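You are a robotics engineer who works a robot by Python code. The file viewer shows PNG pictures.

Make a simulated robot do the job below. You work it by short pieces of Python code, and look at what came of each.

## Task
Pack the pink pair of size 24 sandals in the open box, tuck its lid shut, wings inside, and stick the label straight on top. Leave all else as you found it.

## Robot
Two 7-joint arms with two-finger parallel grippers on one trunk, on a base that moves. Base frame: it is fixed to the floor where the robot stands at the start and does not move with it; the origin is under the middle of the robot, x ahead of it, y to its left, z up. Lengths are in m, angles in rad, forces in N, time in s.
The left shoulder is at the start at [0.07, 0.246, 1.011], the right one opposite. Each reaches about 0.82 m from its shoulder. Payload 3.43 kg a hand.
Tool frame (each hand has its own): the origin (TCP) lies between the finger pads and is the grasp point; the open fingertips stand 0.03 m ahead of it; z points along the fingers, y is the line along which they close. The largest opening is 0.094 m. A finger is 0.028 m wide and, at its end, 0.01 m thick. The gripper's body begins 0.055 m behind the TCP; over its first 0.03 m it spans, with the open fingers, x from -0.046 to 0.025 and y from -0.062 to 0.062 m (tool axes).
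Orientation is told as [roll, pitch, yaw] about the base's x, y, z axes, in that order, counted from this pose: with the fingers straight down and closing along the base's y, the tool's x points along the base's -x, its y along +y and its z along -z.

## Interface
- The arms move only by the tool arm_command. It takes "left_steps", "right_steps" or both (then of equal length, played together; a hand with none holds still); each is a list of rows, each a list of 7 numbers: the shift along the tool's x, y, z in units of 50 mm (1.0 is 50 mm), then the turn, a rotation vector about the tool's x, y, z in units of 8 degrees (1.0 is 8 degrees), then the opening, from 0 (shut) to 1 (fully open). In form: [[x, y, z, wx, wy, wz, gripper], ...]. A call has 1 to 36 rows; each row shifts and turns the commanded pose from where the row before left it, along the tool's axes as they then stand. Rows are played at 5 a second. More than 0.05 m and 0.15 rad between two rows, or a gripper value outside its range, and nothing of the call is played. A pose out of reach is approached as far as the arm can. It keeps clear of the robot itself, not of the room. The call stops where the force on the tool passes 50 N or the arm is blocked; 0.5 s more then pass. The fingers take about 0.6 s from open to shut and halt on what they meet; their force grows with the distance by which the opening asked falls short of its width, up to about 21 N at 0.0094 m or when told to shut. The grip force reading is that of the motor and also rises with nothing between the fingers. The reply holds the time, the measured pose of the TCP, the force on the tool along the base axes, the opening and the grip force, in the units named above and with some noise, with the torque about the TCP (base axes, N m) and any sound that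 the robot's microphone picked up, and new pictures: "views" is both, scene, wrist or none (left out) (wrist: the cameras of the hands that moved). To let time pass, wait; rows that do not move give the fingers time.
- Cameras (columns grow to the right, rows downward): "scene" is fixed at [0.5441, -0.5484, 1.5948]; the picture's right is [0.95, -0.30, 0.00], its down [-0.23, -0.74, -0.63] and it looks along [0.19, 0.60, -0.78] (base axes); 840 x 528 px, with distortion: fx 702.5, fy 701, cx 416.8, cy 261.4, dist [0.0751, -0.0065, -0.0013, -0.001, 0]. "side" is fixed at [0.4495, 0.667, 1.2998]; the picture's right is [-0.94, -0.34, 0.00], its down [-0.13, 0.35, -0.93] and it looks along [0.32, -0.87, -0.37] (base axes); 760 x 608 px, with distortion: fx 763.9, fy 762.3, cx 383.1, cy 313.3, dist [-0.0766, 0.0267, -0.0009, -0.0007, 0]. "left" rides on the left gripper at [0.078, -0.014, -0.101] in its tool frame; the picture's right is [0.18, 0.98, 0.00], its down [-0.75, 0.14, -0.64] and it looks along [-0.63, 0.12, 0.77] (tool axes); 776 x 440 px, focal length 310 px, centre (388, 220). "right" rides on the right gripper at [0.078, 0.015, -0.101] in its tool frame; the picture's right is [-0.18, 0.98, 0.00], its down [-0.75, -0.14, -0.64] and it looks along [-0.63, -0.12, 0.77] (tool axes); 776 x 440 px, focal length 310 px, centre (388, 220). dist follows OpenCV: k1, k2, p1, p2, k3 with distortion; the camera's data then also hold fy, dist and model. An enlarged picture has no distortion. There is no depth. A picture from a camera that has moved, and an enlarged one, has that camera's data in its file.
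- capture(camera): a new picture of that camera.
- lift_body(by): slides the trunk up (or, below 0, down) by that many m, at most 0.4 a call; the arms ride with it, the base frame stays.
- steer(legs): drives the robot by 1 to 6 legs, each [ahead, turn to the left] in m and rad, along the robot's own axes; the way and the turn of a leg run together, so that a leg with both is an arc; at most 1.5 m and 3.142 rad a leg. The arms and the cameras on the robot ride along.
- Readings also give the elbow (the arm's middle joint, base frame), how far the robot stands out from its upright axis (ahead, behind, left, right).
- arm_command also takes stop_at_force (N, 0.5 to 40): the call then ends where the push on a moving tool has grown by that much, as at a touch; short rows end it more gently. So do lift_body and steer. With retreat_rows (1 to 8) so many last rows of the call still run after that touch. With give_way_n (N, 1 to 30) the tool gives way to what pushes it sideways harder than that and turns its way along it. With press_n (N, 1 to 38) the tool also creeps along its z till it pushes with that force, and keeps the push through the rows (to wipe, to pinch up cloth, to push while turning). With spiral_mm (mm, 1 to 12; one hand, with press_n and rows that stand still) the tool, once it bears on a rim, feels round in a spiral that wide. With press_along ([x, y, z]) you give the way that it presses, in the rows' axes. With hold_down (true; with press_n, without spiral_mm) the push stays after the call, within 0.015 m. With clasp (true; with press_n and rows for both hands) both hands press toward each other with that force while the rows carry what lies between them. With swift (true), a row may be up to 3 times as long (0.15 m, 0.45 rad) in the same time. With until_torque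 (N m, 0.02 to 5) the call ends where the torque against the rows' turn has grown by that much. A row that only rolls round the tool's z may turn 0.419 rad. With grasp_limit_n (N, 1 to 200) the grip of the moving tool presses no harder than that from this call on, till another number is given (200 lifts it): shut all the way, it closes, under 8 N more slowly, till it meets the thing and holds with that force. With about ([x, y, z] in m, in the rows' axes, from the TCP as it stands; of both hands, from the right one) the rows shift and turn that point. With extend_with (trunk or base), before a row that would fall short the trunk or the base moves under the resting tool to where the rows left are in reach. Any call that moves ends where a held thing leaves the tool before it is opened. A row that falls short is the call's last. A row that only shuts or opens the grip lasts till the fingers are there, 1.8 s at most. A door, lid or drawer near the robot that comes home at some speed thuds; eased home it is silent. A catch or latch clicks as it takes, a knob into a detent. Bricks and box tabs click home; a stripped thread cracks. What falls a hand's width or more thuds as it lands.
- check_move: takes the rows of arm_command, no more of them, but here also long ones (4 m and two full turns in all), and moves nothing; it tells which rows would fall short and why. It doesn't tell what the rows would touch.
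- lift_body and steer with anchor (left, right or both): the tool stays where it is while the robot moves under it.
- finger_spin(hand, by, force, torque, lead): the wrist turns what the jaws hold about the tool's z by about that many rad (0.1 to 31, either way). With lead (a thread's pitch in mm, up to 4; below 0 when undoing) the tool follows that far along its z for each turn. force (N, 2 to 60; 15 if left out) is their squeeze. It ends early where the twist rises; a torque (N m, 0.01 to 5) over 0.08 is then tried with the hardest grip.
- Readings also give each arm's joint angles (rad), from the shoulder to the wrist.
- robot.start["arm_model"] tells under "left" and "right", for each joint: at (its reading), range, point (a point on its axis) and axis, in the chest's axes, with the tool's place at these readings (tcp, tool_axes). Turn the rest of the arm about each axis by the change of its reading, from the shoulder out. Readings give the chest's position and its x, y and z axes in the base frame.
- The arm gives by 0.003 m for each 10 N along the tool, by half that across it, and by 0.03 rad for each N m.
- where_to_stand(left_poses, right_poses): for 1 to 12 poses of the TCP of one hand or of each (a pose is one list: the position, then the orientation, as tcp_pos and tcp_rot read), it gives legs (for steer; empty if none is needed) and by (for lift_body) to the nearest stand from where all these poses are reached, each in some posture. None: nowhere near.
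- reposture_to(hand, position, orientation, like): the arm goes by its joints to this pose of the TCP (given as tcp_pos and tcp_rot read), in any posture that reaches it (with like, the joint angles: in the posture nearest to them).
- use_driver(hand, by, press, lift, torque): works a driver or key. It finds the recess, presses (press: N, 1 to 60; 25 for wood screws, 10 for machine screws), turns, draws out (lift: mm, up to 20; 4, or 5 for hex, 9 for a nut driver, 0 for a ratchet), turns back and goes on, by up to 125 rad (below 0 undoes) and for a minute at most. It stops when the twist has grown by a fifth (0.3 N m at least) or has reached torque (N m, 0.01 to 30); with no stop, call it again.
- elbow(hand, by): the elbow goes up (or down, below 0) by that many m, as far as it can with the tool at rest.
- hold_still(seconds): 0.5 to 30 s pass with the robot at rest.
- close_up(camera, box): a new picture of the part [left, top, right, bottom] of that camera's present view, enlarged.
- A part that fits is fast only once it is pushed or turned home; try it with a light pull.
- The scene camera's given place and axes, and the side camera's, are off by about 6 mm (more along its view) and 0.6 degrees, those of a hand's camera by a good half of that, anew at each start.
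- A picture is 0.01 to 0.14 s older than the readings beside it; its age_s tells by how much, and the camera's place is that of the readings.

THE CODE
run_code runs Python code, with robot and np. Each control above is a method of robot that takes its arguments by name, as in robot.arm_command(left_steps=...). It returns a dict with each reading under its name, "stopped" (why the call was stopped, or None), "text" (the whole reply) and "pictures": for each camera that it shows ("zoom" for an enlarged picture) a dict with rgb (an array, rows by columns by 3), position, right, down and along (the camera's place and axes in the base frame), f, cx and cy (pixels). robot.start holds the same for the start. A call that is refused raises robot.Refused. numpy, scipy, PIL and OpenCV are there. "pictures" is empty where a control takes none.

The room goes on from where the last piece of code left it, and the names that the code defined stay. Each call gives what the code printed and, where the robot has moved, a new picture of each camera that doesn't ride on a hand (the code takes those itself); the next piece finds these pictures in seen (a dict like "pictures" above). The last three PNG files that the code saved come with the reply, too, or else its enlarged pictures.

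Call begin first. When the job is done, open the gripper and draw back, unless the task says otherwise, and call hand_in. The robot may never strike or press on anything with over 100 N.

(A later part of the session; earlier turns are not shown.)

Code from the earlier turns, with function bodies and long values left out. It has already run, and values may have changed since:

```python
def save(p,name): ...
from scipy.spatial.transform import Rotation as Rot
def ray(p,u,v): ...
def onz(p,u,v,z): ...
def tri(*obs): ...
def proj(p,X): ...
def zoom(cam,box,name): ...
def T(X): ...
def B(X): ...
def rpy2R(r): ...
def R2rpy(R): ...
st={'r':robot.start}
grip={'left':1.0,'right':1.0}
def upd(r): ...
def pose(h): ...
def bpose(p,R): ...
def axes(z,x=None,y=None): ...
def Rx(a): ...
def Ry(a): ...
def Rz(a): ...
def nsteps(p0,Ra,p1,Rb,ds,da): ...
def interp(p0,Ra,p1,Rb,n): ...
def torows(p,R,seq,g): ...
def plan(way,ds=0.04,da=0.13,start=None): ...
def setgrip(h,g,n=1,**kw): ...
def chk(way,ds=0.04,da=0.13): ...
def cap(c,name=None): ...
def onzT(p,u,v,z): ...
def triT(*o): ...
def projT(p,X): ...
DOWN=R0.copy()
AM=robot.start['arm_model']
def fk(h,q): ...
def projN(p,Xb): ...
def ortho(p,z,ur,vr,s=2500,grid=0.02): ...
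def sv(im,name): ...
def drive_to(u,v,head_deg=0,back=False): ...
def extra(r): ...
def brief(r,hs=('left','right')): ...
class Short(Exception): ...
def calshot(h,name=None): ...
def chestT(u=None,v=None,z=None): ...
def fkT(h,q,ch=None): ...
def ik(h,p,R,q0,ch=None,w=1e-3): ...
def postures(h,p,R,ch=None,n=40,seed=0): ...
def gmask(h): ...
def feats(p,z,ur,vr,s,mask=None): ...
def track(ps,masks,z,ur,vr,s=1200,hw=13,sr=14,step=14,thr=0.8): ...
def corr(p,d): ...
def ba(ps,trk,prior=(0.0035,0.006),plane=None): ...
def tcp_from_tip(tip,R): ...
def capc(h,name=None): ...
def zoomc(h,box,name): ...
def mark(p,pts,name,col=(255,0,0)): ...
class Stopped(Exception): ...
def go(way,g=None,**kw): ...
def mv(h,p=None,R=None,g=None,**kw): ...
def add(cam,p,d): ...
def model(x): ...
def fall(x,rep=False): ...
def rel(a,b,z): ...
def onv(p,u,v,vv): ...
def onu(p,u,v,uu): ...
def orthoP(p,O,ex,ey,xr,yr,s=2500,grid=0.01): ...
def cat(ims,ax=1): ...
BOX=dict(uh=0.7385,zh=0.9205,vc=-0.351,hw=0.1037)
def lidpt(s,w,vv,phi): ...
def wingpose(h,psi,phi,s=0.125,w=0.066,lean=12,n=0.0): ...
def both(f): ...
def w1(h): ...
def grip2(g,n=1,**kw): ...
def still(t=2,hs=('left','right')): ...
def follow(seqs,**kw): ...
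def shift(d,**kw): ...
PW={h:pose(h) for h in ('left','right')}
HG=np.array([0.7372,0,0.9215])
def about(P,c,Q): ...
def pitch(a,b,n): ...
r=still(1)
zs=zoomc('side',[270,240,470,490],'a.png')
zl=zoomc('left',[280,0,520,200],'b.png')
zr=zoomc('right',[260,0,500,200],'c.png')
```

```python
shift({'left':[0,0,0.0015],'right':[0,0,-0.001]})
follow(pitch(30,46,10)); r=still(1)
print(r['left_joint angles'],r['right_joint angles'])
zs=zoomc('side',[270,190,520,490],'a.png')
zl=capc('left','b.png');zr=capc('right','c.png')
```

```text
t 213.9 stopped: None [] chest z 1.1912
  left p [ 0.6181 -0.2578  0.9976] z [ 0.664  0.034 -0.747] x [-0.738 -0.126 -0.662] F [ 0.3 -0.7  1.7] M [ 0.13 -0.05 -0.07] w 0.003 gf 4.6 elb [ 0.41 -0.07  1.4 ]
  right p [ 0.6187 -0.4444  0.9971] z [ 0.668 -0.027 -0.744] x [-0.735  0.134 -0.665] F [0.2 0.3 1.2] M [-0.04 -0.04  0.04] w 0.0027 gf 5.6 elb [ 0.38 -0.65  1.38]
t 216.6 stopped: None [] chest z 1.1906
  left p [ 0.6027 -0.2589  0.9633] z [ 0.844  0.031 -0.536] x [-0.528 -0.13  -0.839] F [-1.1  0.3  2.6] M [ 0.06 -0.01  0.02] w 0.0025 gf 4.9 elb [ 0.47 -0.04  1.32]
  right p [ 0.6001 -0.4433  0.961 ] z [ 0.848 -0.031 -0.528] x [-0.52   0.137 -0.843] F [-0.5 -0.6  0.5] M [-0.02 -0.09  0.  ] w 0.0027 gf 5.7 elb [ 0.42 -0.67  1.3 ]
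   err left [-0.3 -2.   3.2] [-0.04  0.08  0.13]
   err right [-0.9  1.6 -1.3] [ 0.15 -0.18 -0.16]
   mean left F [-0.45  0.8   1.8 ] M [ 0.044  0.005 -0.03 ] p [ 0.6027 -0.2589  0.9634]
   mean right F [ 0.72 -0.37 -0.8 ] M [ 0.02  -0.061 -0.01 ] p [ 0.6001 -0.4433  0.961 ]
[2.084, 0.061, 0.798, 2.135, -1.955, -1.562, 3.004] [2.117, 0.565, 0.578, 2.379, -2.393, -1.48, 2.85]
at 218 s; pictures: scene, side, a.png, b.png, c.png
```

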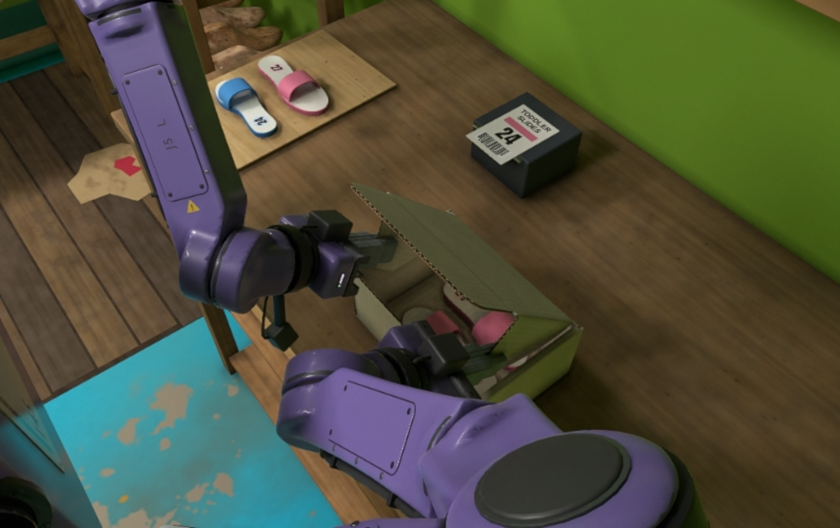

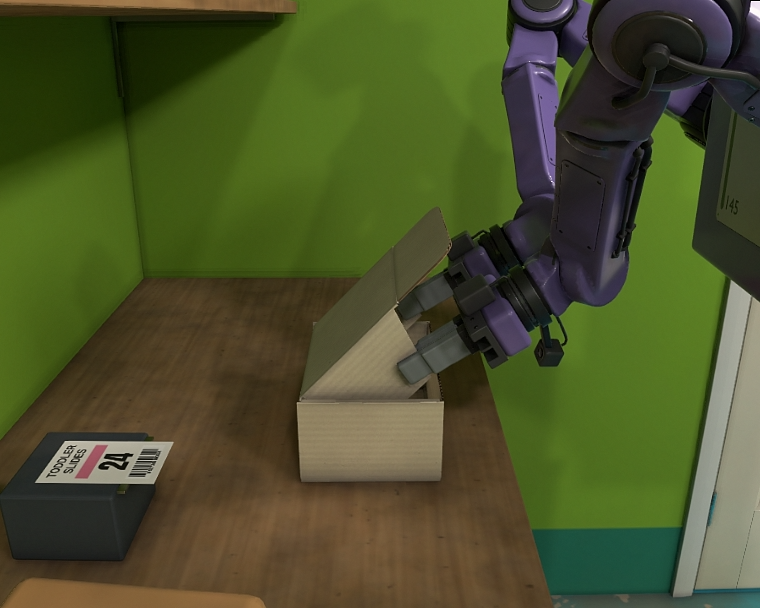

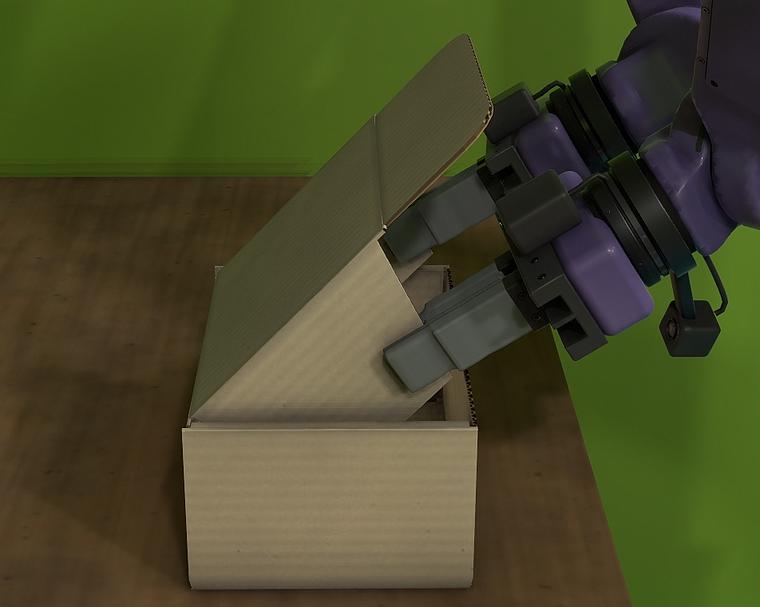

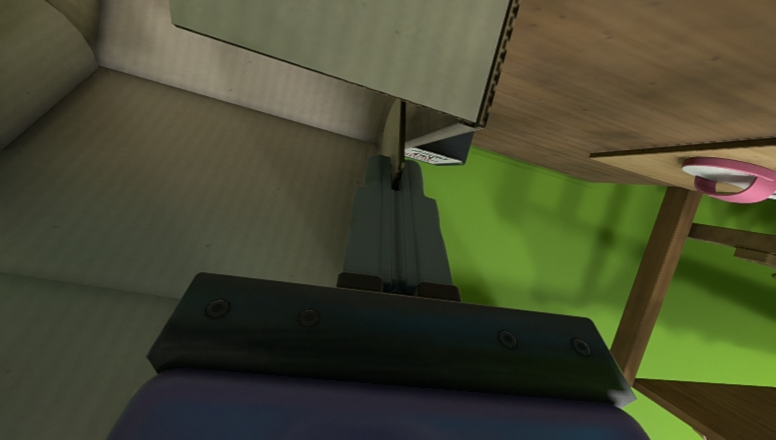

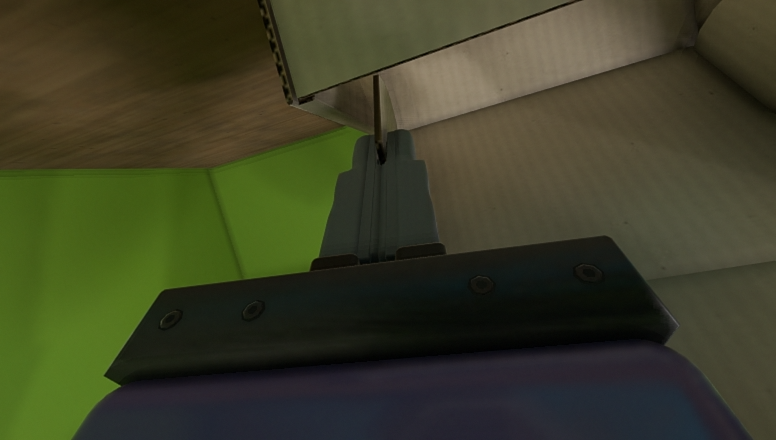

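```python
for n,a,vv in [('BL',(182,429),-0.239),('FL',(478,428),-0.239),('BLb',(190,589),-0.239),('FLb',(474,586),-0.239),('crease L',(385,228),-0.251),('hinge L',(190,420),-0.251),('crease R',(375,116),-0.458),('flap tip L',(492,106),-0.275),('flap tip R',(468,36),-0.432)]: print(n,onv(zs,*a,vv))
print('FL',onzT(zl,484,127,0.9215),'FR',onzT(zr,290,106,0.9215), 'FL',triT((zl,484,127),(zs,478,428)))
BOX.update(uh=0.7395,zh=0.9215,vc=-0.354,L=0.150)
def crease(th): return np.array([BOX['uh']-BOX['L']*np.cos(np.radians(th)),0,BOX['zh']+BOX['L']*np.sin(np.radians(th))])
def edir(th,al): a=np.radians(th-al); return np.array([-np.cos(a),0,np.sin(a)])
def flappose(th,al,d=0.045,over=0.014,sx=-1,out=0.0):
    e=edir(th,al); p=crease(th)+d*e; p[1]=BOX['vc']-0.0987+over-0.03-out
    return p,axes([0,1,0],x=sx*e)
for sx in (-1,1):
    print('sx',sx)
    for e0,q0,m in postures('right',*flappose(45,0,sx=sx),n=16):
        q=q0;ok=True;mm=9
        for al in (25,50,75,100):
            q,e=ik('right',*flappose(45-al*0.08,al,sx=sx),q); lo,hi=np.array(AM['right']['range']).T; mm=min(mm,np.min(np.minimum(q-lo,hi-q)))
        print(e0.round(2),q0.round(2),'->',q.round(2),round(m,2),round(mm,2),round(e,4))
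    R_=flappose(45,0,sx=sx)[1]; print(np.degrees(Rot.from_matrix(pose('right')[1].T@R_).magnitude()))
```

```text
BL [ 0.7423 -0.239   0.9207]
FL [ 0.5855 -0.239   0.9213]
BLb [ 0.7418 -0.239   0.8213]
FLb [ 0.5848 -0.239   0.8232]
crease L [ 0.6354 -0.251   1.0298]
hinge L [ 0.7392 -0.251   0.9198]
crease R [ 0.6377 -0.458   1.0289]
flap tip L [ 0.5806 -0.275   1.0876]
flap tip R [ 0.5818 -0.432   1.087 ]
FL [ 0.5802 -0.2395  0.9215] FR [ 0.586  -0.4704  0.9215] FL (array([ 0.5852, -0.2378,  0.921 ]), [0.9, 0.9])
sx -1
[ 0.29 -0.77  1.06] [ 0.47  1.05  2.57  1.75 -0.1  -1.35 -1.93] -> [ 0.79  0.46  2.57  0.74  0.49 -2.86 -3.  ] 0.0 0.0 0.1119
[ 0.31 -0.79  1.14] [ 1.14  1.23  1.71  1.75  0.29 -1.26 -2.28] -> [ 0.79  0.46  2.57  0.74  0.49 -2.86 -3.  ] 0.72 0.0 0.1119
[ 0.31 -0.79  1.14] [ 1.16  1.24  1.68  1.75  0.3  -1.26 -2.28] -> [ 0.79  0.46  2.57  0.74  0.49 -2.86 -3.  ] 0.72 0.0 0.1119
[ 0.33 -0.78  1.22] [ 1.89  1.14  0.8   1.75  0.69 -1.3  -2.55] -> [ 0.79  0.46  2.57  0.74  0.49 -2.86 -3.  ] 0.45 0.0 0.1119
[ 0.34 -0.78  1.23] [-1.15  2.05 -2.48  1.75  0.78 -1.33 -2.6 ] -> [-1.15  2.07 -2.57  1.87 -2.86  1.   -2.18] 0.0 0.0 0.0602
[ 0.37 -0.75  1.28] [ 2.2   0.86  0.31  1.75 -2.86  1.47 -0.46] -> [ 1.9   0.8   0.39  1.6  -2.86  1.53 -2.53] 0.0 0.0 0.0
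[ 0.38 -0.73  1.3 ] [ 2.24  0.78  0.22  1.75  1.26 -1.54 -2.78] -> [ 0.79  0.46  2.57  0.74  0.49 -2.86 -3.  ] 0.22 0.0 0.1119
[ 0.43 -0.62  1.34] [ 2.26  0.28 -0.15  1.75 -2.58  2.05 -1.01] -> [ 1.94  0.72  0.29  1.6  -2.8   1.59 -2.6 ] 0.28 0.07 0.0
118.19324139035848
sx 1
[ 0.29 -0.78  1.07] [ 0.54  1.09  2.47  1.75  2.36  1.33 -2.74] -> [ 0.95  1.13  1.73  1.6   0.29 -1.31 -1.17] 0.1 0.0 0.0
[ 0.3  -0.79  1.11] [ 0.81  1.19  2.1   1.75  0.14 -1.28  0.99] -> [ 0.43  0.98  2.44  1.6  -0.08 -1.4  -0.87] 0.46 0.13 0.0
[ 0.37 -0.75  1.28] [ 2.2   0.86  0.31  1.75 -2.86  1.47  2.68] -> [ 1.9   0.8   0.39  1.6  -2.86  1.53  0.62] 0.0 0.0 0.0
[ 0.39 -0.71  1.31] [ 2.26  0.67  0.12  1.75  1.4  -1.64  0.33] -> [ 1.94  0.72  0.29  1.6   1.3  -1.6  -1.66] 0.7 0.73 0.0
[ 0.46 -0.5   1.32] [ 2.12 -0.15 -0.47  1.75 -2.81  2.86  1.47] -> [ 1.97  0.21 -0.17  1.6  -2.55  2.15  0.05] 0.0 0.17 0.0
[ 0.4  -0.67  1.33] [ 2.27  0.52  0.01  1.75 -2.65  1.79  2.35] -> [ 1.9   0.8   0.38  1.6  -2.86  1.53  0.61] 0.22 0.0 0.0
123.96724033188376
at 218 s; pictures: none, as the robot has not moved
```

```python
setgrip('left',0.0,n=3,grasp_limit_n=14)
r=upd(robot.arm_command(right_steps=[[0,0,0,0,0,0,g] for g in (0.1,0.2,0.32,0.32,0.32)])); grip['right']=0.32
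still(1)
p,R=pose('right')
mv('right',p-0.045*R[:,2],R,ds=0.008); still(1)
zs=zoomc('side',[270,190,520,490],'a.png'); cap('right','b.png')
tp,tR=flappose(45,0,sx=1,out=0.04)
chk({'right':[(pose('right')[0]+[-0.01,-0.11,0.03],None),(tp,tR)]});
```

```text
t 218.2 stopped: None [] chest z 1.1906
  left p [ 0.6027 -0.2588  0.9632] z [ 0.845  0.036 -0.533] x [-0.525 -0.13  -0.841] F [-0.3  1.9  4. ] M [0.06 0.04 0.02] w 0.0024 gf 12.2 elb [ 0.47 -0.05  1.31]
   mean left F [ 0.13  0.06 -0.3 ] M [ 0.094 -0.034  0.01 ] p [ 0.6026 -0.2589  0.9632]
   mean right F [-0.08  0.67  0.  ] M [ 0.003  0.009 -0.02 ] p [ 0.6005 -0.4431  0.961 ]
Traceback (most recent call last):
  File "code50", line 5, in <module>
    mv('right',p-0.045*R[:,2],R,ds=0.008); still(1)
    ~~^^^^^^^^^^^^^^^^^^^^^^^^^^^^^^^^^^^
  File "code19", line 8, in mv
    def mv(h,p=None,R=None,g=None,**kw): return go({h:[(p,R)]},g,**kw)
                                                ~~^^^^^^^^^^^^^^^^^^^^
  File "code19", line 4, in go
    r=_go(way,g,**kw)
  File "code11", line 17, in go
    if 'would fall short' in c['text']: raise Short(c['text'])
                                        ^^^^^^^^^^^^^^^^^^^^^^
Short: right hand would fall short: row 6 (row 6: joint 4 at its end (1 is at the shoulder); short by 0.006 m and 0.0 rad; the last pose is in reach with the trunk moved by 0.05 m; with extend_with the robot looks for a place from which the rows are in reach)
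at 221 s; pictures: scene, side
```

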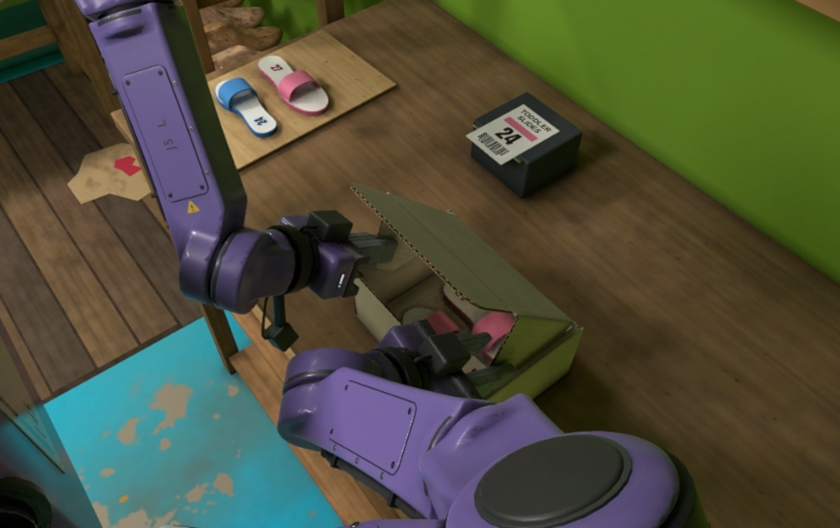

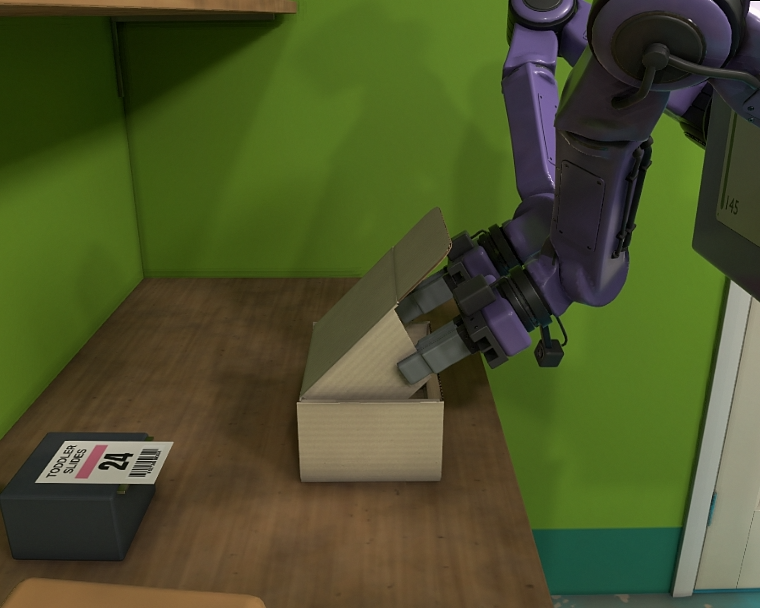

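```python
p,R=pose('right')
W1=(p-0.036*R[:,2],Ry(7)@R)
W2=(np.array([0.570,-0.50,0.985]),Rz(10)@Ry(-45)@DOWN)
W3=(np.array([0.575,-0.56,1.01]),Rz(45)@Ry(-30)@DOWN)
tp,tR=flappose(45,0,sx=1,out=0.045)
W4=(np.array([0.59,-0.57,1.04]),axes([0,0.7,-0.7],x=[-1,0,0.2]))
seq=plan({'right':[W1,W2,W3,W4,(tp,tR)]},ds=0.02,da=0.1)['right']
q=np.array(st['r']['right_joint angles'])
for i,(a,A) in enumerate(seq):
    q,e=ik('right',a,A,q)
    if i%3==0 or i==len(seq)-1: print(i,a.round(3),q.round(2),round(e,4),fkT('right',q)[2][3].round(2))
chk({'right':[W1,W2,W3,W4,(tp,tR)]});
```

```text
0 [ 0.585 -0.443  0.971] [ 2.18  0.59  0.59  2.43 -2.3  -1.43  2.79] 0.0 [ 0.41 -0.68  1.31]
3 [ 0.57  -0.471  0.983] [ 2.41  0.74  0.42  2.51 -2.37 -1.12  2.43] 0.0008 [ 0.36 -0.72  1.34]
6 [ 0.571 -0.509  0.989] [ 2.71  0.77  0.1   2.49 -2.51 -0.63  2.03] 0.0 [ 0.31 -0.73  1.37]
9 [ 0.573 -0.534  0.999] [ 2.86  0.57 -0.09  2.39 -2.65 -0.09  1.75] 0.0 [ 0.29 -0.69  1.41]
12 [ 0.575 -0.56   1.01 ] [ 2.86  0.44 -0.18  2.24 -2.86  0.37  1.56] 0.0 [ 0.29 -0.66  1.43]
15 [ 0.579 -0.562  1.018] [ 2.8   0.35 -0.2   2.12 -2.83  0.65  1.67] 0.0 [ 0.31 -0.63  1.44]
18 [ 0.582 -0.565  1.025] [ 2.73  0.31 -0.24  2.01 -2.84  0.92  1.8 ] 0.0 [ 0.33 -0.62  1.43]
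21 [ 0.586 -0.568  1.032] [ 2.65  0.29 -0.27  1.9  -2.84  1.17  1.92] 0.0 [ 0.35 -0.62  1.42]
24 [ 0.59 -0.57  1.04] [ 2.58  0.29 -0.3   1.82 -2.84  1.39  2.05] 0.0 [ 0.36 -0.62  1.41]
27 [ 0.593 -0.555  1.045] [ 2.49  0.37 -0.26  1.74 -2.86  1.59  2.11] 0.0 [ 0.38 -0.64  1.39]
30 [ 0.596 -0.539  1.051] [ 2.41  0.43 -0.2   1.69 -2.85  1.76  2.17] 0.0 [ 0.39 -0.66  1.36]
33 [ 0.6   -0.524  1.056] [ 2.32  0.49 -0.14  1.67 -2.8   1.89  2.23] 0.0 [ 0.4  -0.67  1.34]
35 [ 0.602 -0.514  1.059] [ 2.27  0.52 -0.09  1.68 -2.75  1.96  2.27] 0.0 [ 0.4  -0.68  1.33]
every row is in reach
at 221 s; pictures: scene, side
```

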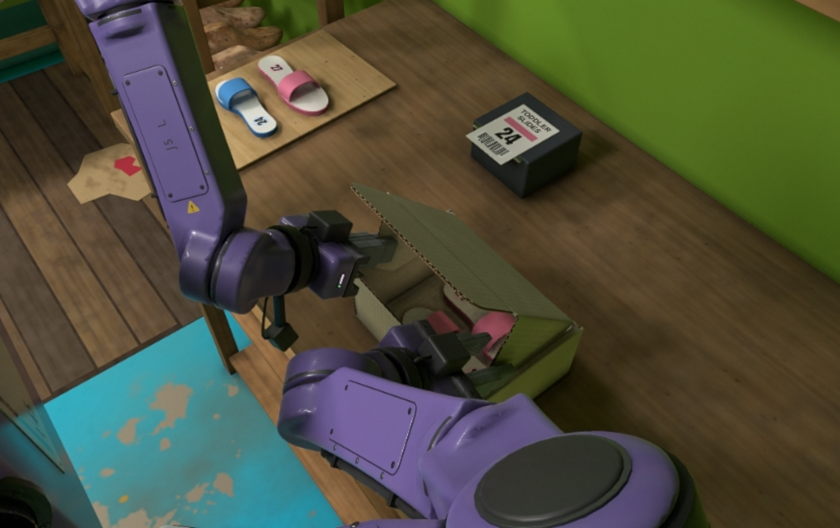

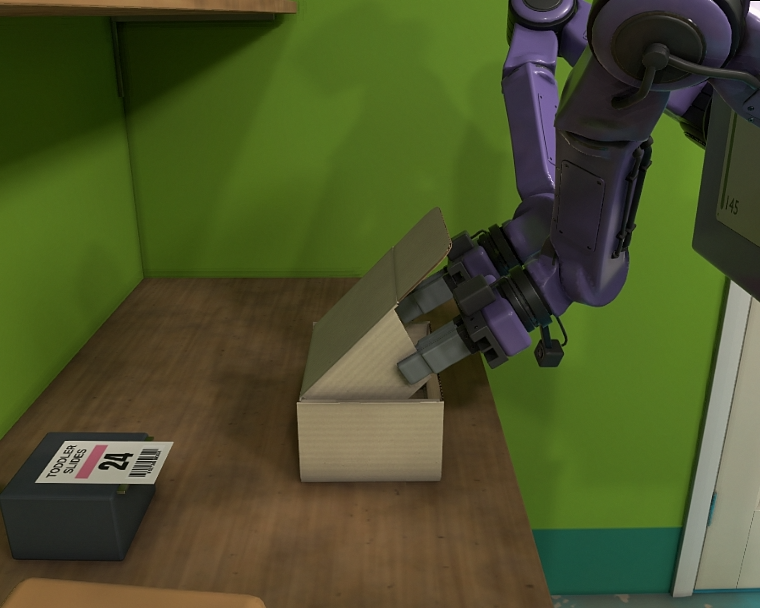

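```python
go({'right':[W1,W2]},ds=0.008,da=0.05)
W3=(np.array([0.60,-0.58,1.01]),Rz(0)@Ry(-15)@DOWN)
go({'right':[W3]},ds=0.02,da=0.08)
print(st['r']['right_joint angles']); still(1)
zs=zoomc('side',[270,190,520,490],'a.png'); cap('right','b.png')
q=np.array(st['r']['right_joint angles'])
tp,tR=flappose(45,0,sx=1,out=0.045)
W4=(np.array([0.60,-0.58,1.04]),axes([0,0.6,-0.8],x=[-1,0,0.1]))
seq=plan({'right':[W4,(tp,tR)]},ds=0.02,da=0.1)['right']
for i,(a,A) in enumerate(seq):
    q,e=ik('right',a,A,q)
    if i%3==0 or i==len(seq)-1: print(i,a.round(3),q.round(2),round(e,4),fkT('right',q)[2][3].round(2))
```

```text
Traceback (most recent call last):
  File "code52", line 1, in <module>
    go({'right':[W1,W2]},ds=0.008,da=0.05)
    ~~^^^^^^^^^^^^^^^^^^^^^^^^^^^^^^^^^^^^
  File "code19", line 4, in go
    r=_go(way,g,**kw)
  File "code11", line 17, in go
    if 'would fall short' in c['text']: raise Short(c['text'])
                                        ^^^^^^^^^^^^^^^^^^^^^^
Short: right hand would fall short: row 11 (row 11: joint 4 at its end (1 is at the shoulder); short by 0.008 m and 0.035 rad; another posture of the arm reaches the last pose; with extend_with the robot looks for a place from which the rows are in reach)
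at 221 s; pictures: scene, side
```

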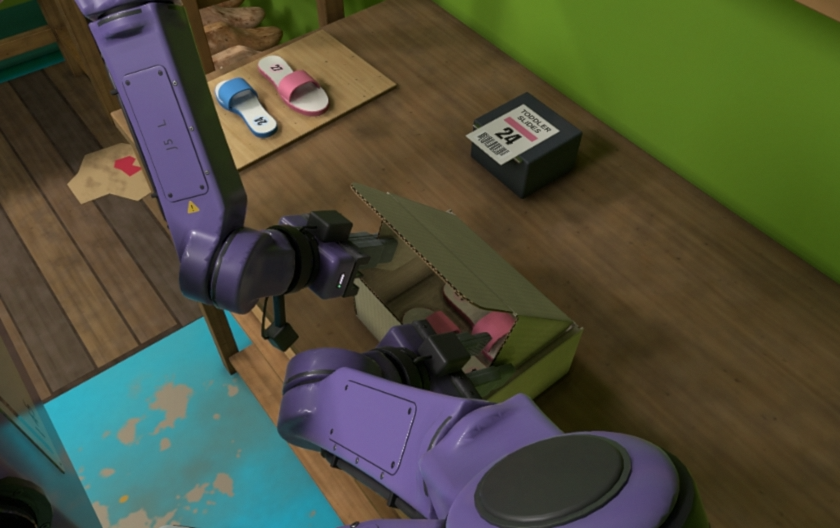

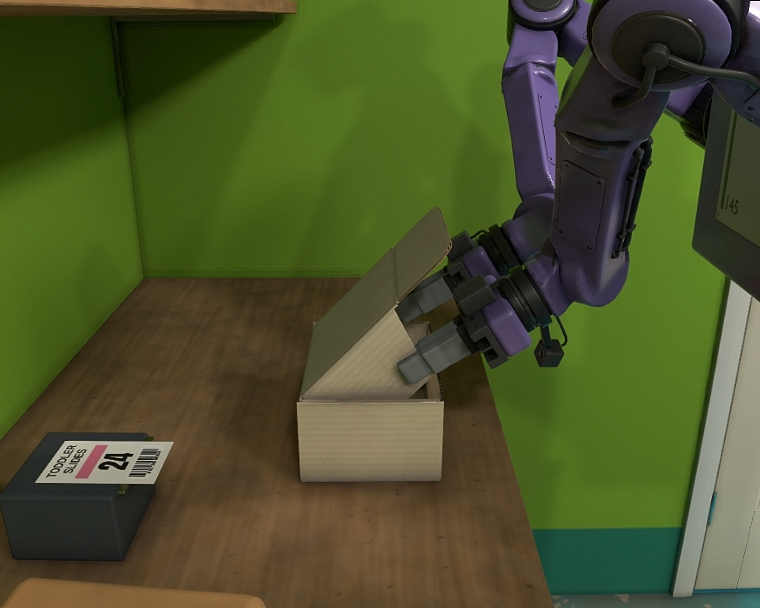

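```python
p,R=pose('right')
W0=(p-0.02*R[:,2]+[0,0,-0.002],Ry(8)@R)
W1=(np.array([0.570,-0.444,0.976]),Rz(-6)@Ry(-37)@DOWN)
W2=(np.array([0.570,-0.51,0.976]),Rz(-6)@Ry(-33)@DOWN)
go({'right':[W0,W1,W2]},ds=0.008,da=0.05)
W3=(np.array([0.60,-0.58,1.01]),Rz(0)@Ry(-10)@DOWN)
go({'right':[W3]},ds=0.02,da=0.08)
print(st['r']['right_joint angles']); still(1)
zs=zoomc('side',[270,190,520,490],'a.png'); cap('right','b.png')
q=np.array(st['r']['right_joint angles'])
tp,tR=flappose(45,0,sx=1,out=0.045)
W4=(np.array([0.60,-0.58,1.04]),axes([0,0.6,-0.8],x=[-1,0,0.1]))
seq=plan({'right':[W4,(tp,tR)]},ds=0.02,da=0.1)['right']
for i,(a,A) in enumerate(seq):
    q,e=ik('right',a,A,q)
    if i%3==0 or i==len(seq)-1: print(i,a.round(3),q.round(2),round(e,4),fkT('right',q)[2][3].round(2))
```

```text
t 224.9 stopped: None [] chest z 1.1911
  right p [ 0.5701 -0.5103  0.9766] z [ 0.544 -0.057 -0.837] x [-0.833  0.085 -0.547] F [ 0.4 -0.7 -0.6] M [ 0.03 -0.01  0.  ] w 0.0305 gf 0.1 elb [ 0.34 -0.73  1.34]
t 226.7 stopped: None [] chest z 1.1914
  right p [ 0.6014 -0.5807  1.011 ] z [ 0.173  0.002 -0.985] x [-0.985  0.004 -0.173] F [-0.3 -0.6  0.3] M [-0.    0.02  0.01] w 0.0305 gf 0.1 elb [ 0.32 -0.75  1.33]
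[2.59, 0.915, 0.391, 2.053, -0.979, -1.148, 1.061]
   mean left F [0.17 0.47 0.7 ] M [ 0.069 -0.015  0.02 ] p [ 0.6026 -0.259   0.9632]
   mean right F [ 0.38  0.18 -0.3 ] M [-0.008  0.035  0.01 ] p [ 0.6013 -0.5807  1.0109]
0 [ 0.601 -0.581  1.015] [ 2.58  0.98  0.41  2.02 -0.89 -1.17  0.98] 0.0 [ 0.31 -0.76  1.32]
3 [ 0.601 -0.58   1.028] [ 2.53  1.13  0.48  1.91 -0.61 -1.25  0.78] 0.0 [ 0.29 -0.79  1.29]
6 [ 0.6  -0.58  1.04] [ 2.43  1.21  0.55  1.79 -0.31 -1.35  0.62] 0.0 [ 0.29 -0.79  1.26]
9 [ 0.6   -0.563  1.045] [ 2.31  1.19  0.6   1.71 -0.02 -1.4   0.62] 0.0 [ 0.3  -0.79  1.26]
12 [ 0.601 -0.547  1.05 ] [ 2.19  1.18  0.64  1.66  0.24 -1.44  0.64] 0.0 [ 0.31 -0.79  1.25]
15 [ 0.601 -0.53   1.055] [ 2.07  1.18  0.68  1.65  0.49 -1.46  0.66] 0.0 [ 0.32 -0.79  1.23]
18 [ 0.602 -0.514  1.059] [ 1.95  1.18  0.72  1.68  0.72 -1.45  0.66] 0.0 [ 0.32 -0.79  1.22]
at 228 s; pictures: scene, side, a.png, b.png
```

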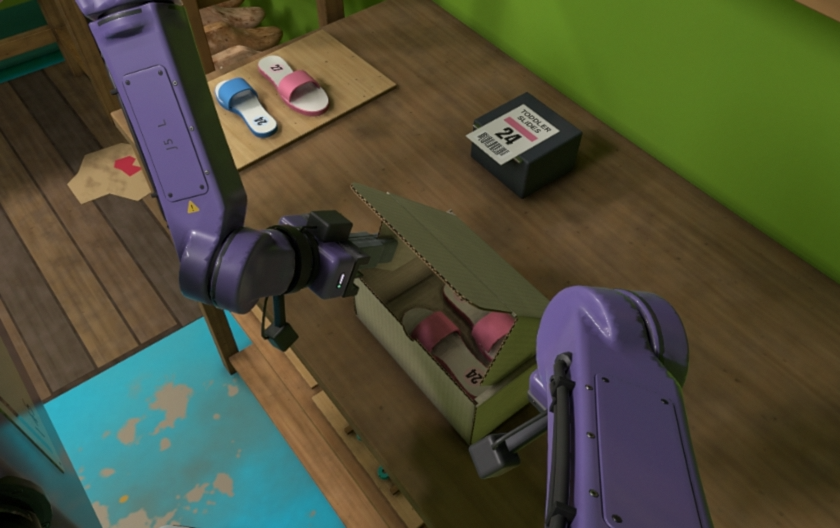

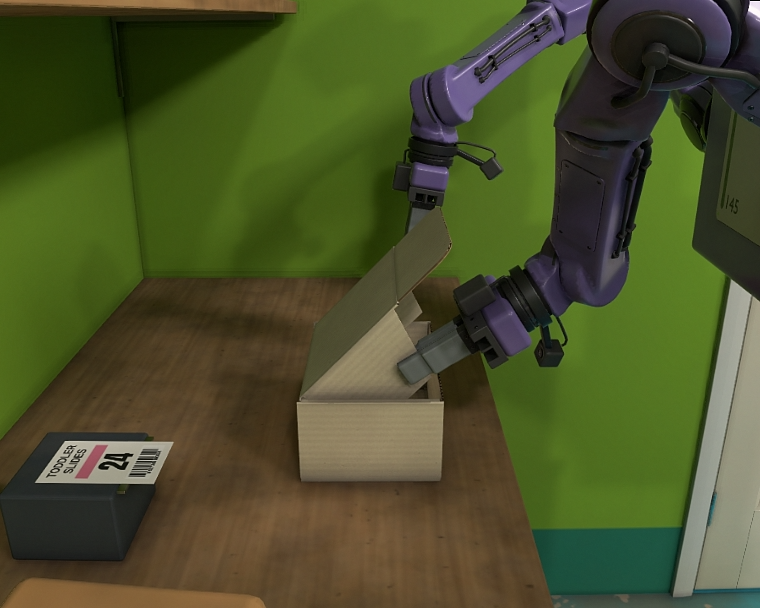

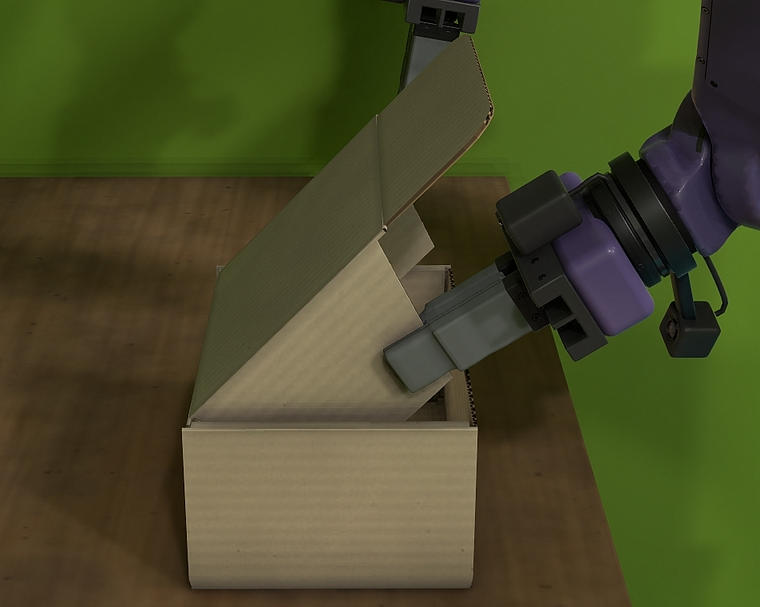

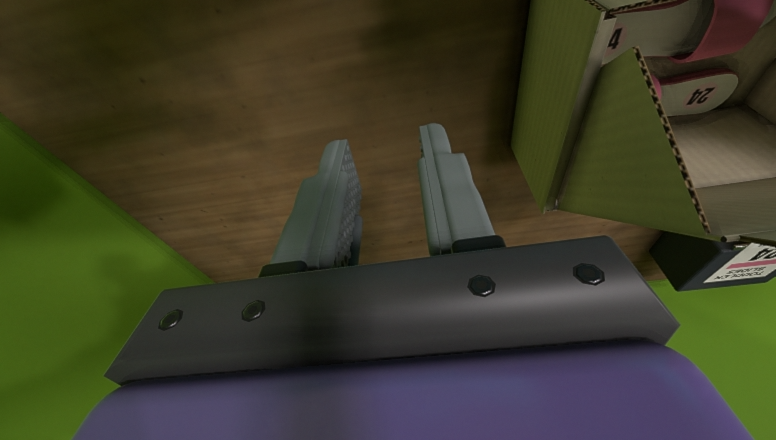

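```python
go({'right':[W4,(tp,tR)]},g=0.35,ds=0.02,da=0.1)
mv('right',tp,tR)
print(st['r']['right_joint angles'])
zs=zoomc('side',[270,170,520,470],'a.png'); pr=capc('right')
def v3(p,vv): q=np.array(p,float);q[1]=vv;return q
mark(pr,[v3(crease(45),-0.4577),v3(crease(45)+0.055*edir(45,0),-0.4527),v3(crease(45)+0.078*edir(45,0),-0.43),[BOX['uh'],-0.4577,BOX['zh']]],'b.png')
sv(orthoP(pr,[0,-0.4535,0],[1,0,0],[0,0,1],(0.56,0.76),(0.90,1.11),3500),'c.png')
```

```text
t 232.2 stopped: None [] chest z 1.1914
  right p [ 0.6018 -0.5138  1.059 ] z [-0.001  1.    -0.002] x [-0.706  0.001  0.708] F [-0.1  0.3  0.5] M [-0.01 -0.03  0.02] w 0.0326 gf 0.0 elb [ 0.32 -0.79  1.22]
t 232.5 stopped: None [] chest z 1.1914
  right p [ 0.6018 -0.5142  1.0585] z [-0.005  1.    -0.003] x [-0.706 -0.002  0.708] F [-0.4 -0.1  0.1] M [0.01 0.02 0.03] w 0.0326 gf 0.1 elb [ 0.32 -0.79  1.22]
[1.981, 1.171, 0.677, 1.682, 0.738, -1.459, 0.649]
at 233 s; pictures: scene, side, a.png, b.png, c.png
```

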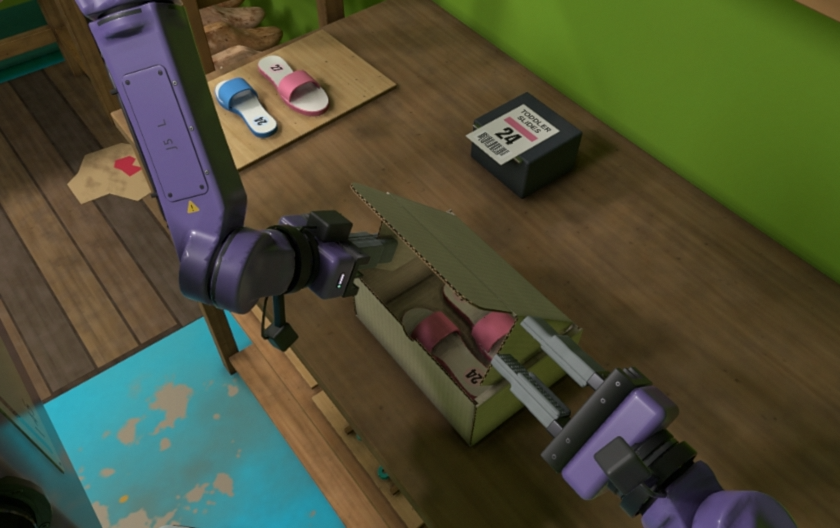

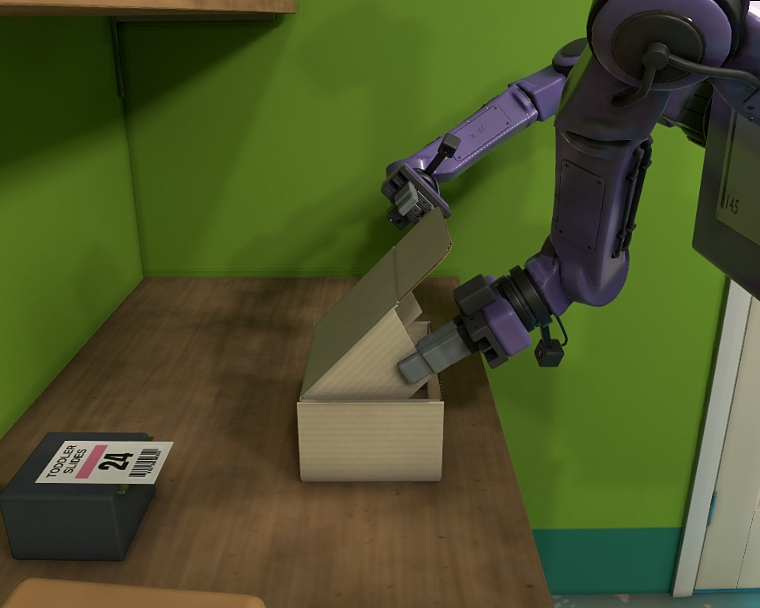

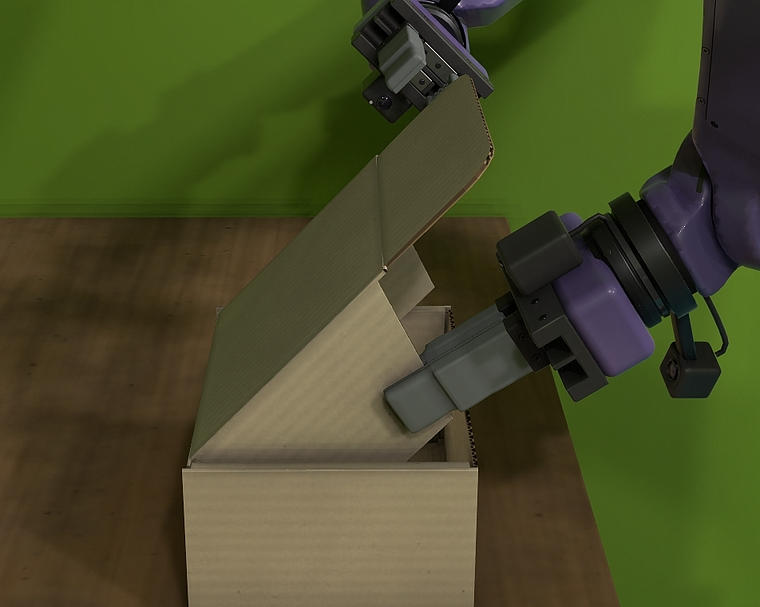

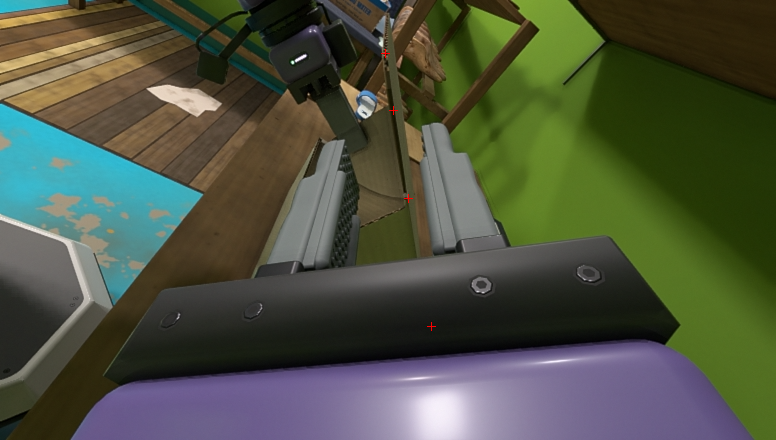

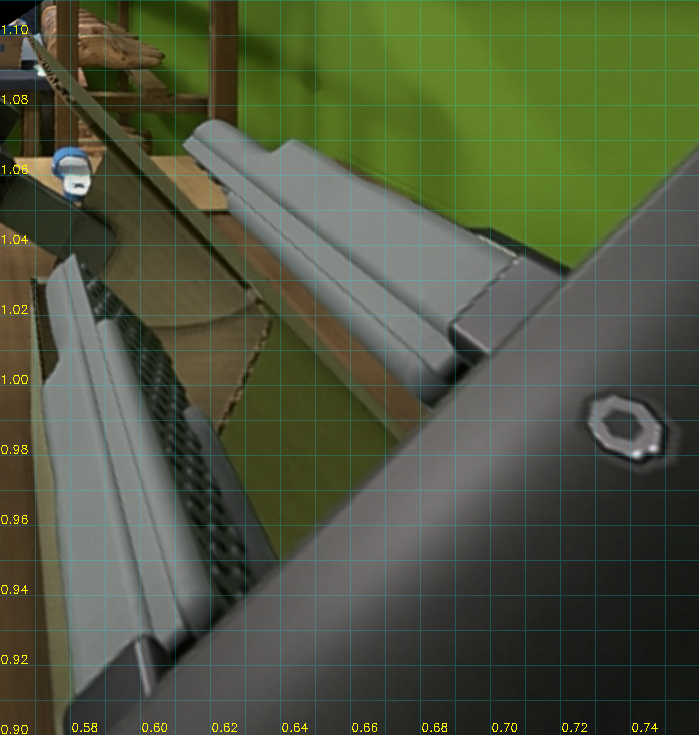

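```python
FD,FO=0.049,0.017
p,R=flappose(45,0,d=FD,over=FO,sx=1)
mv('right',p,R,ds=0.006)
mv('right',p,R,ds=0.006)
zr=zoomc('right',[290,40,490,240],'a.png')
setgrip('right',0.0,n=1,grasp_limit_n=14); setgrip('right',0.0,n=3); still(1)
zr=zoomc('right',[290,40,490,240],'b.png'); zoom('scene',[400,250,600,400],'c.png');
```

```text
t 234.8 stopped: None [] chest z 1.1884
  right p [ 0.5989 -0.4647  1.0625] z [ 0.005  1.    -0.001] x [-0.707  0.004  0.707] F [ 0.3 -0.1 -0.1] M [0. 0. 0.] w 0.0326 gf 0.0 elb [ 0.33 -0.78  1.22]
t 235.4 stopped: None [] chest z 1.1884
  right p [ 0.5987 -0.4656  1.0619] z [-0.002  1.    -0.001] x [-0.707 -0.001  0.708] F [0.2 1.3 0.2] M [ 0.01 -0.03  0.  ] w 0.0326 gf 0.0 elb [ 0.33 -0.78  1.22]
t 237.2 stopped: None [] chest z 1.1884
  right p [ 0.599  -0.4657  1.0621] z [-0.001  1.     0.002] x [-0.708 -0.002  0.706] F [-0.1  0.6  0.8] M [ 0.01  0.03 -0.01] w 0.0023 gf 12.7 elb [ 0.33 -0.78  1.22]
t 237.9 stopped: None [] chest z 1.1884
  right p [ 0.599  -0.4657  1.0621] z [0.001 1.    0.002] x [-0.707 -0.001  0.707] F [-0.2  1.   0.5] M [ 0.07 -0.01 -0.02] w 0.0023 gf 12.7 elb [ 0.33 -0.78  1.22]
   mean left F [-0.57 -0.96  0.  ] M [ 0.059 -0.043 -0.03 ] p [ 0.6024 -0.2589  0.9631]
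   mean right F [ 0.69 -0.15  0.4 ] M [-0.004 -0.041 -0.07 ] p [ 0.599  -0.4657  1.0621]
at 239 s; pictures: scene, side, a.png, b.png, c.png
```

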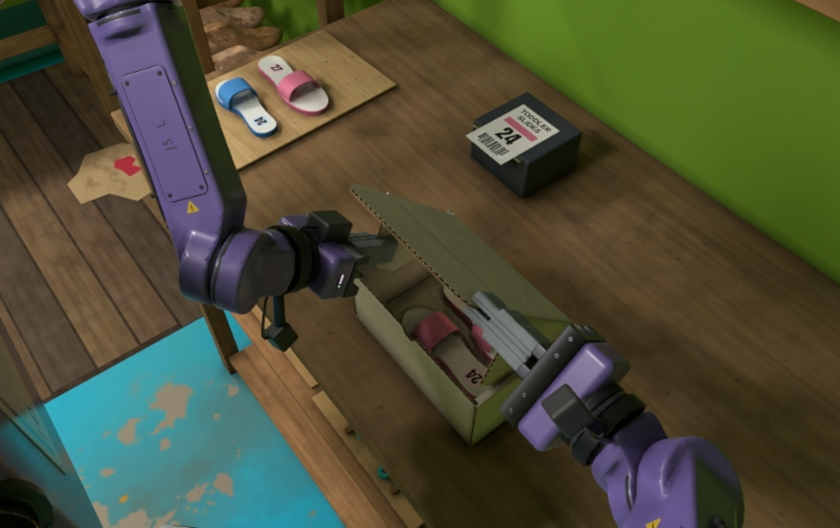

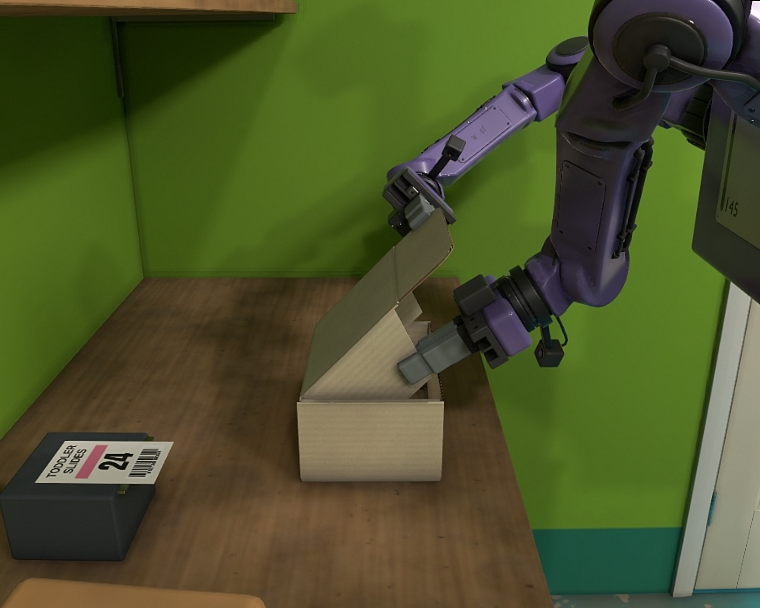

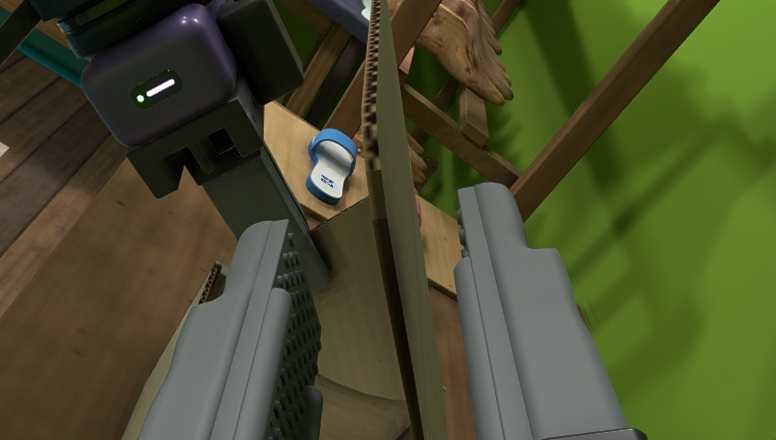

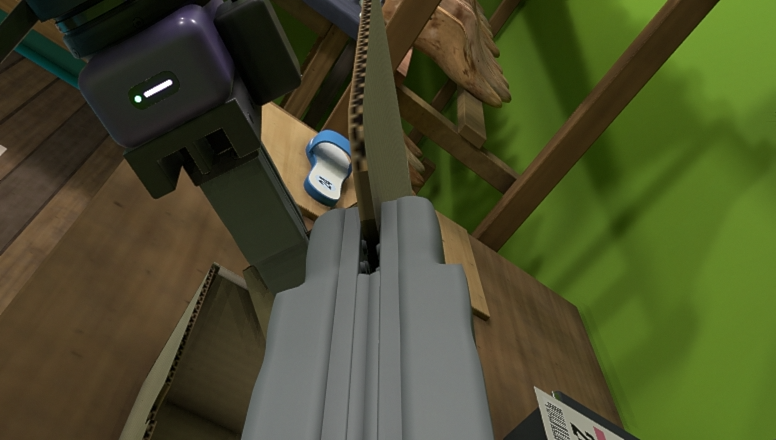

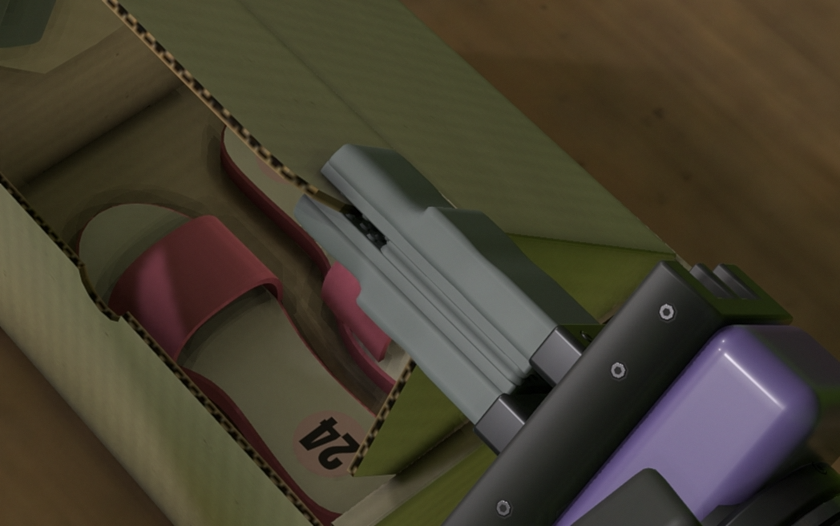

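```python
r=upd(robot.arm_command(left_steps=[[0,0,0,0,0,0,g] for g in (0.1,0.2,0.32,0.32,0.32)])); grip['left']=0.32
still(1)
p,R=pose('left')
W0=(p-0.02*R[:,2]+[0,0,-0.002],Ry(8)@R)
W1=(np.array([0.569,-0.259,0.977]),Rz(6)@Ry(-38)@DOWN)
W2=(np.array([0.569,-0.19,0.977]),Rz(6)@Ry(-33)@DOWN)
go({'left':[W0,W1,W2]},ds=0.008,da=0.05)
go({'left':[([0.56,-0.10,1.04],Rz(-30)@Ry(-10)@DOWN)]},ds=0.02,da=0.08)
print(st['r']['left_joint angles']); still(1)
zs=zoomc('side',[270,170,520,490],'a.png'); cap('left','b.png');
```

```text
mean left F [-0.91 -0.73  0.  ] M [ 0.009 -0.003  0.01 ] p [ 0.6027 -0.2587  0.9628]
   mean right F [ 0.44 -0.27  1.2 ] M [ 0.034 -0.023 -0.02 ] p [ 0.5991 -0.4659  1.0621]
t 245.6 stopped: None [] chest z 1.1913
  left p [ 0.5686 -0.1908  0.9774] z [ 0.545  0.055 -0.836] x [-0.832 -0.089 -0.548] F [-0.3 -0.4  0.1] M [-0.02  0.01 -0.01] w 0.0303 gf 0.0 elb [0.43 0.07 1.34]
t 248.2 stopped: None [] chest z 1.189
  left p [ 0.5602 -0.0988  1.0371] z [ 0.148 -0.087 -0.985] x [-0.854  0.49  -0.172] F [-0.5  0.3  0.2] M [-0.04 -0.01  0.  ] w 0.0303 gf 0.1 elb [0.35 0.19 1.31]
[2.351, 0.969, 0.855, 2.215, -0.962, -1.365, 0.956]
   mean left F [ 0.59 -0.43  0.8 ] M [-0.012  0.026 -0.01 ] p [ 0.5602 -0.0988  1.037 ]
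   mean right F [-0.87 -0.64  0.9 ] M [ 0.069 -0.015  0.03 ] p [ 0.5989 -0.4659  1.0622]
at 249 s; pictures: scene, side, a.png, b.png
```

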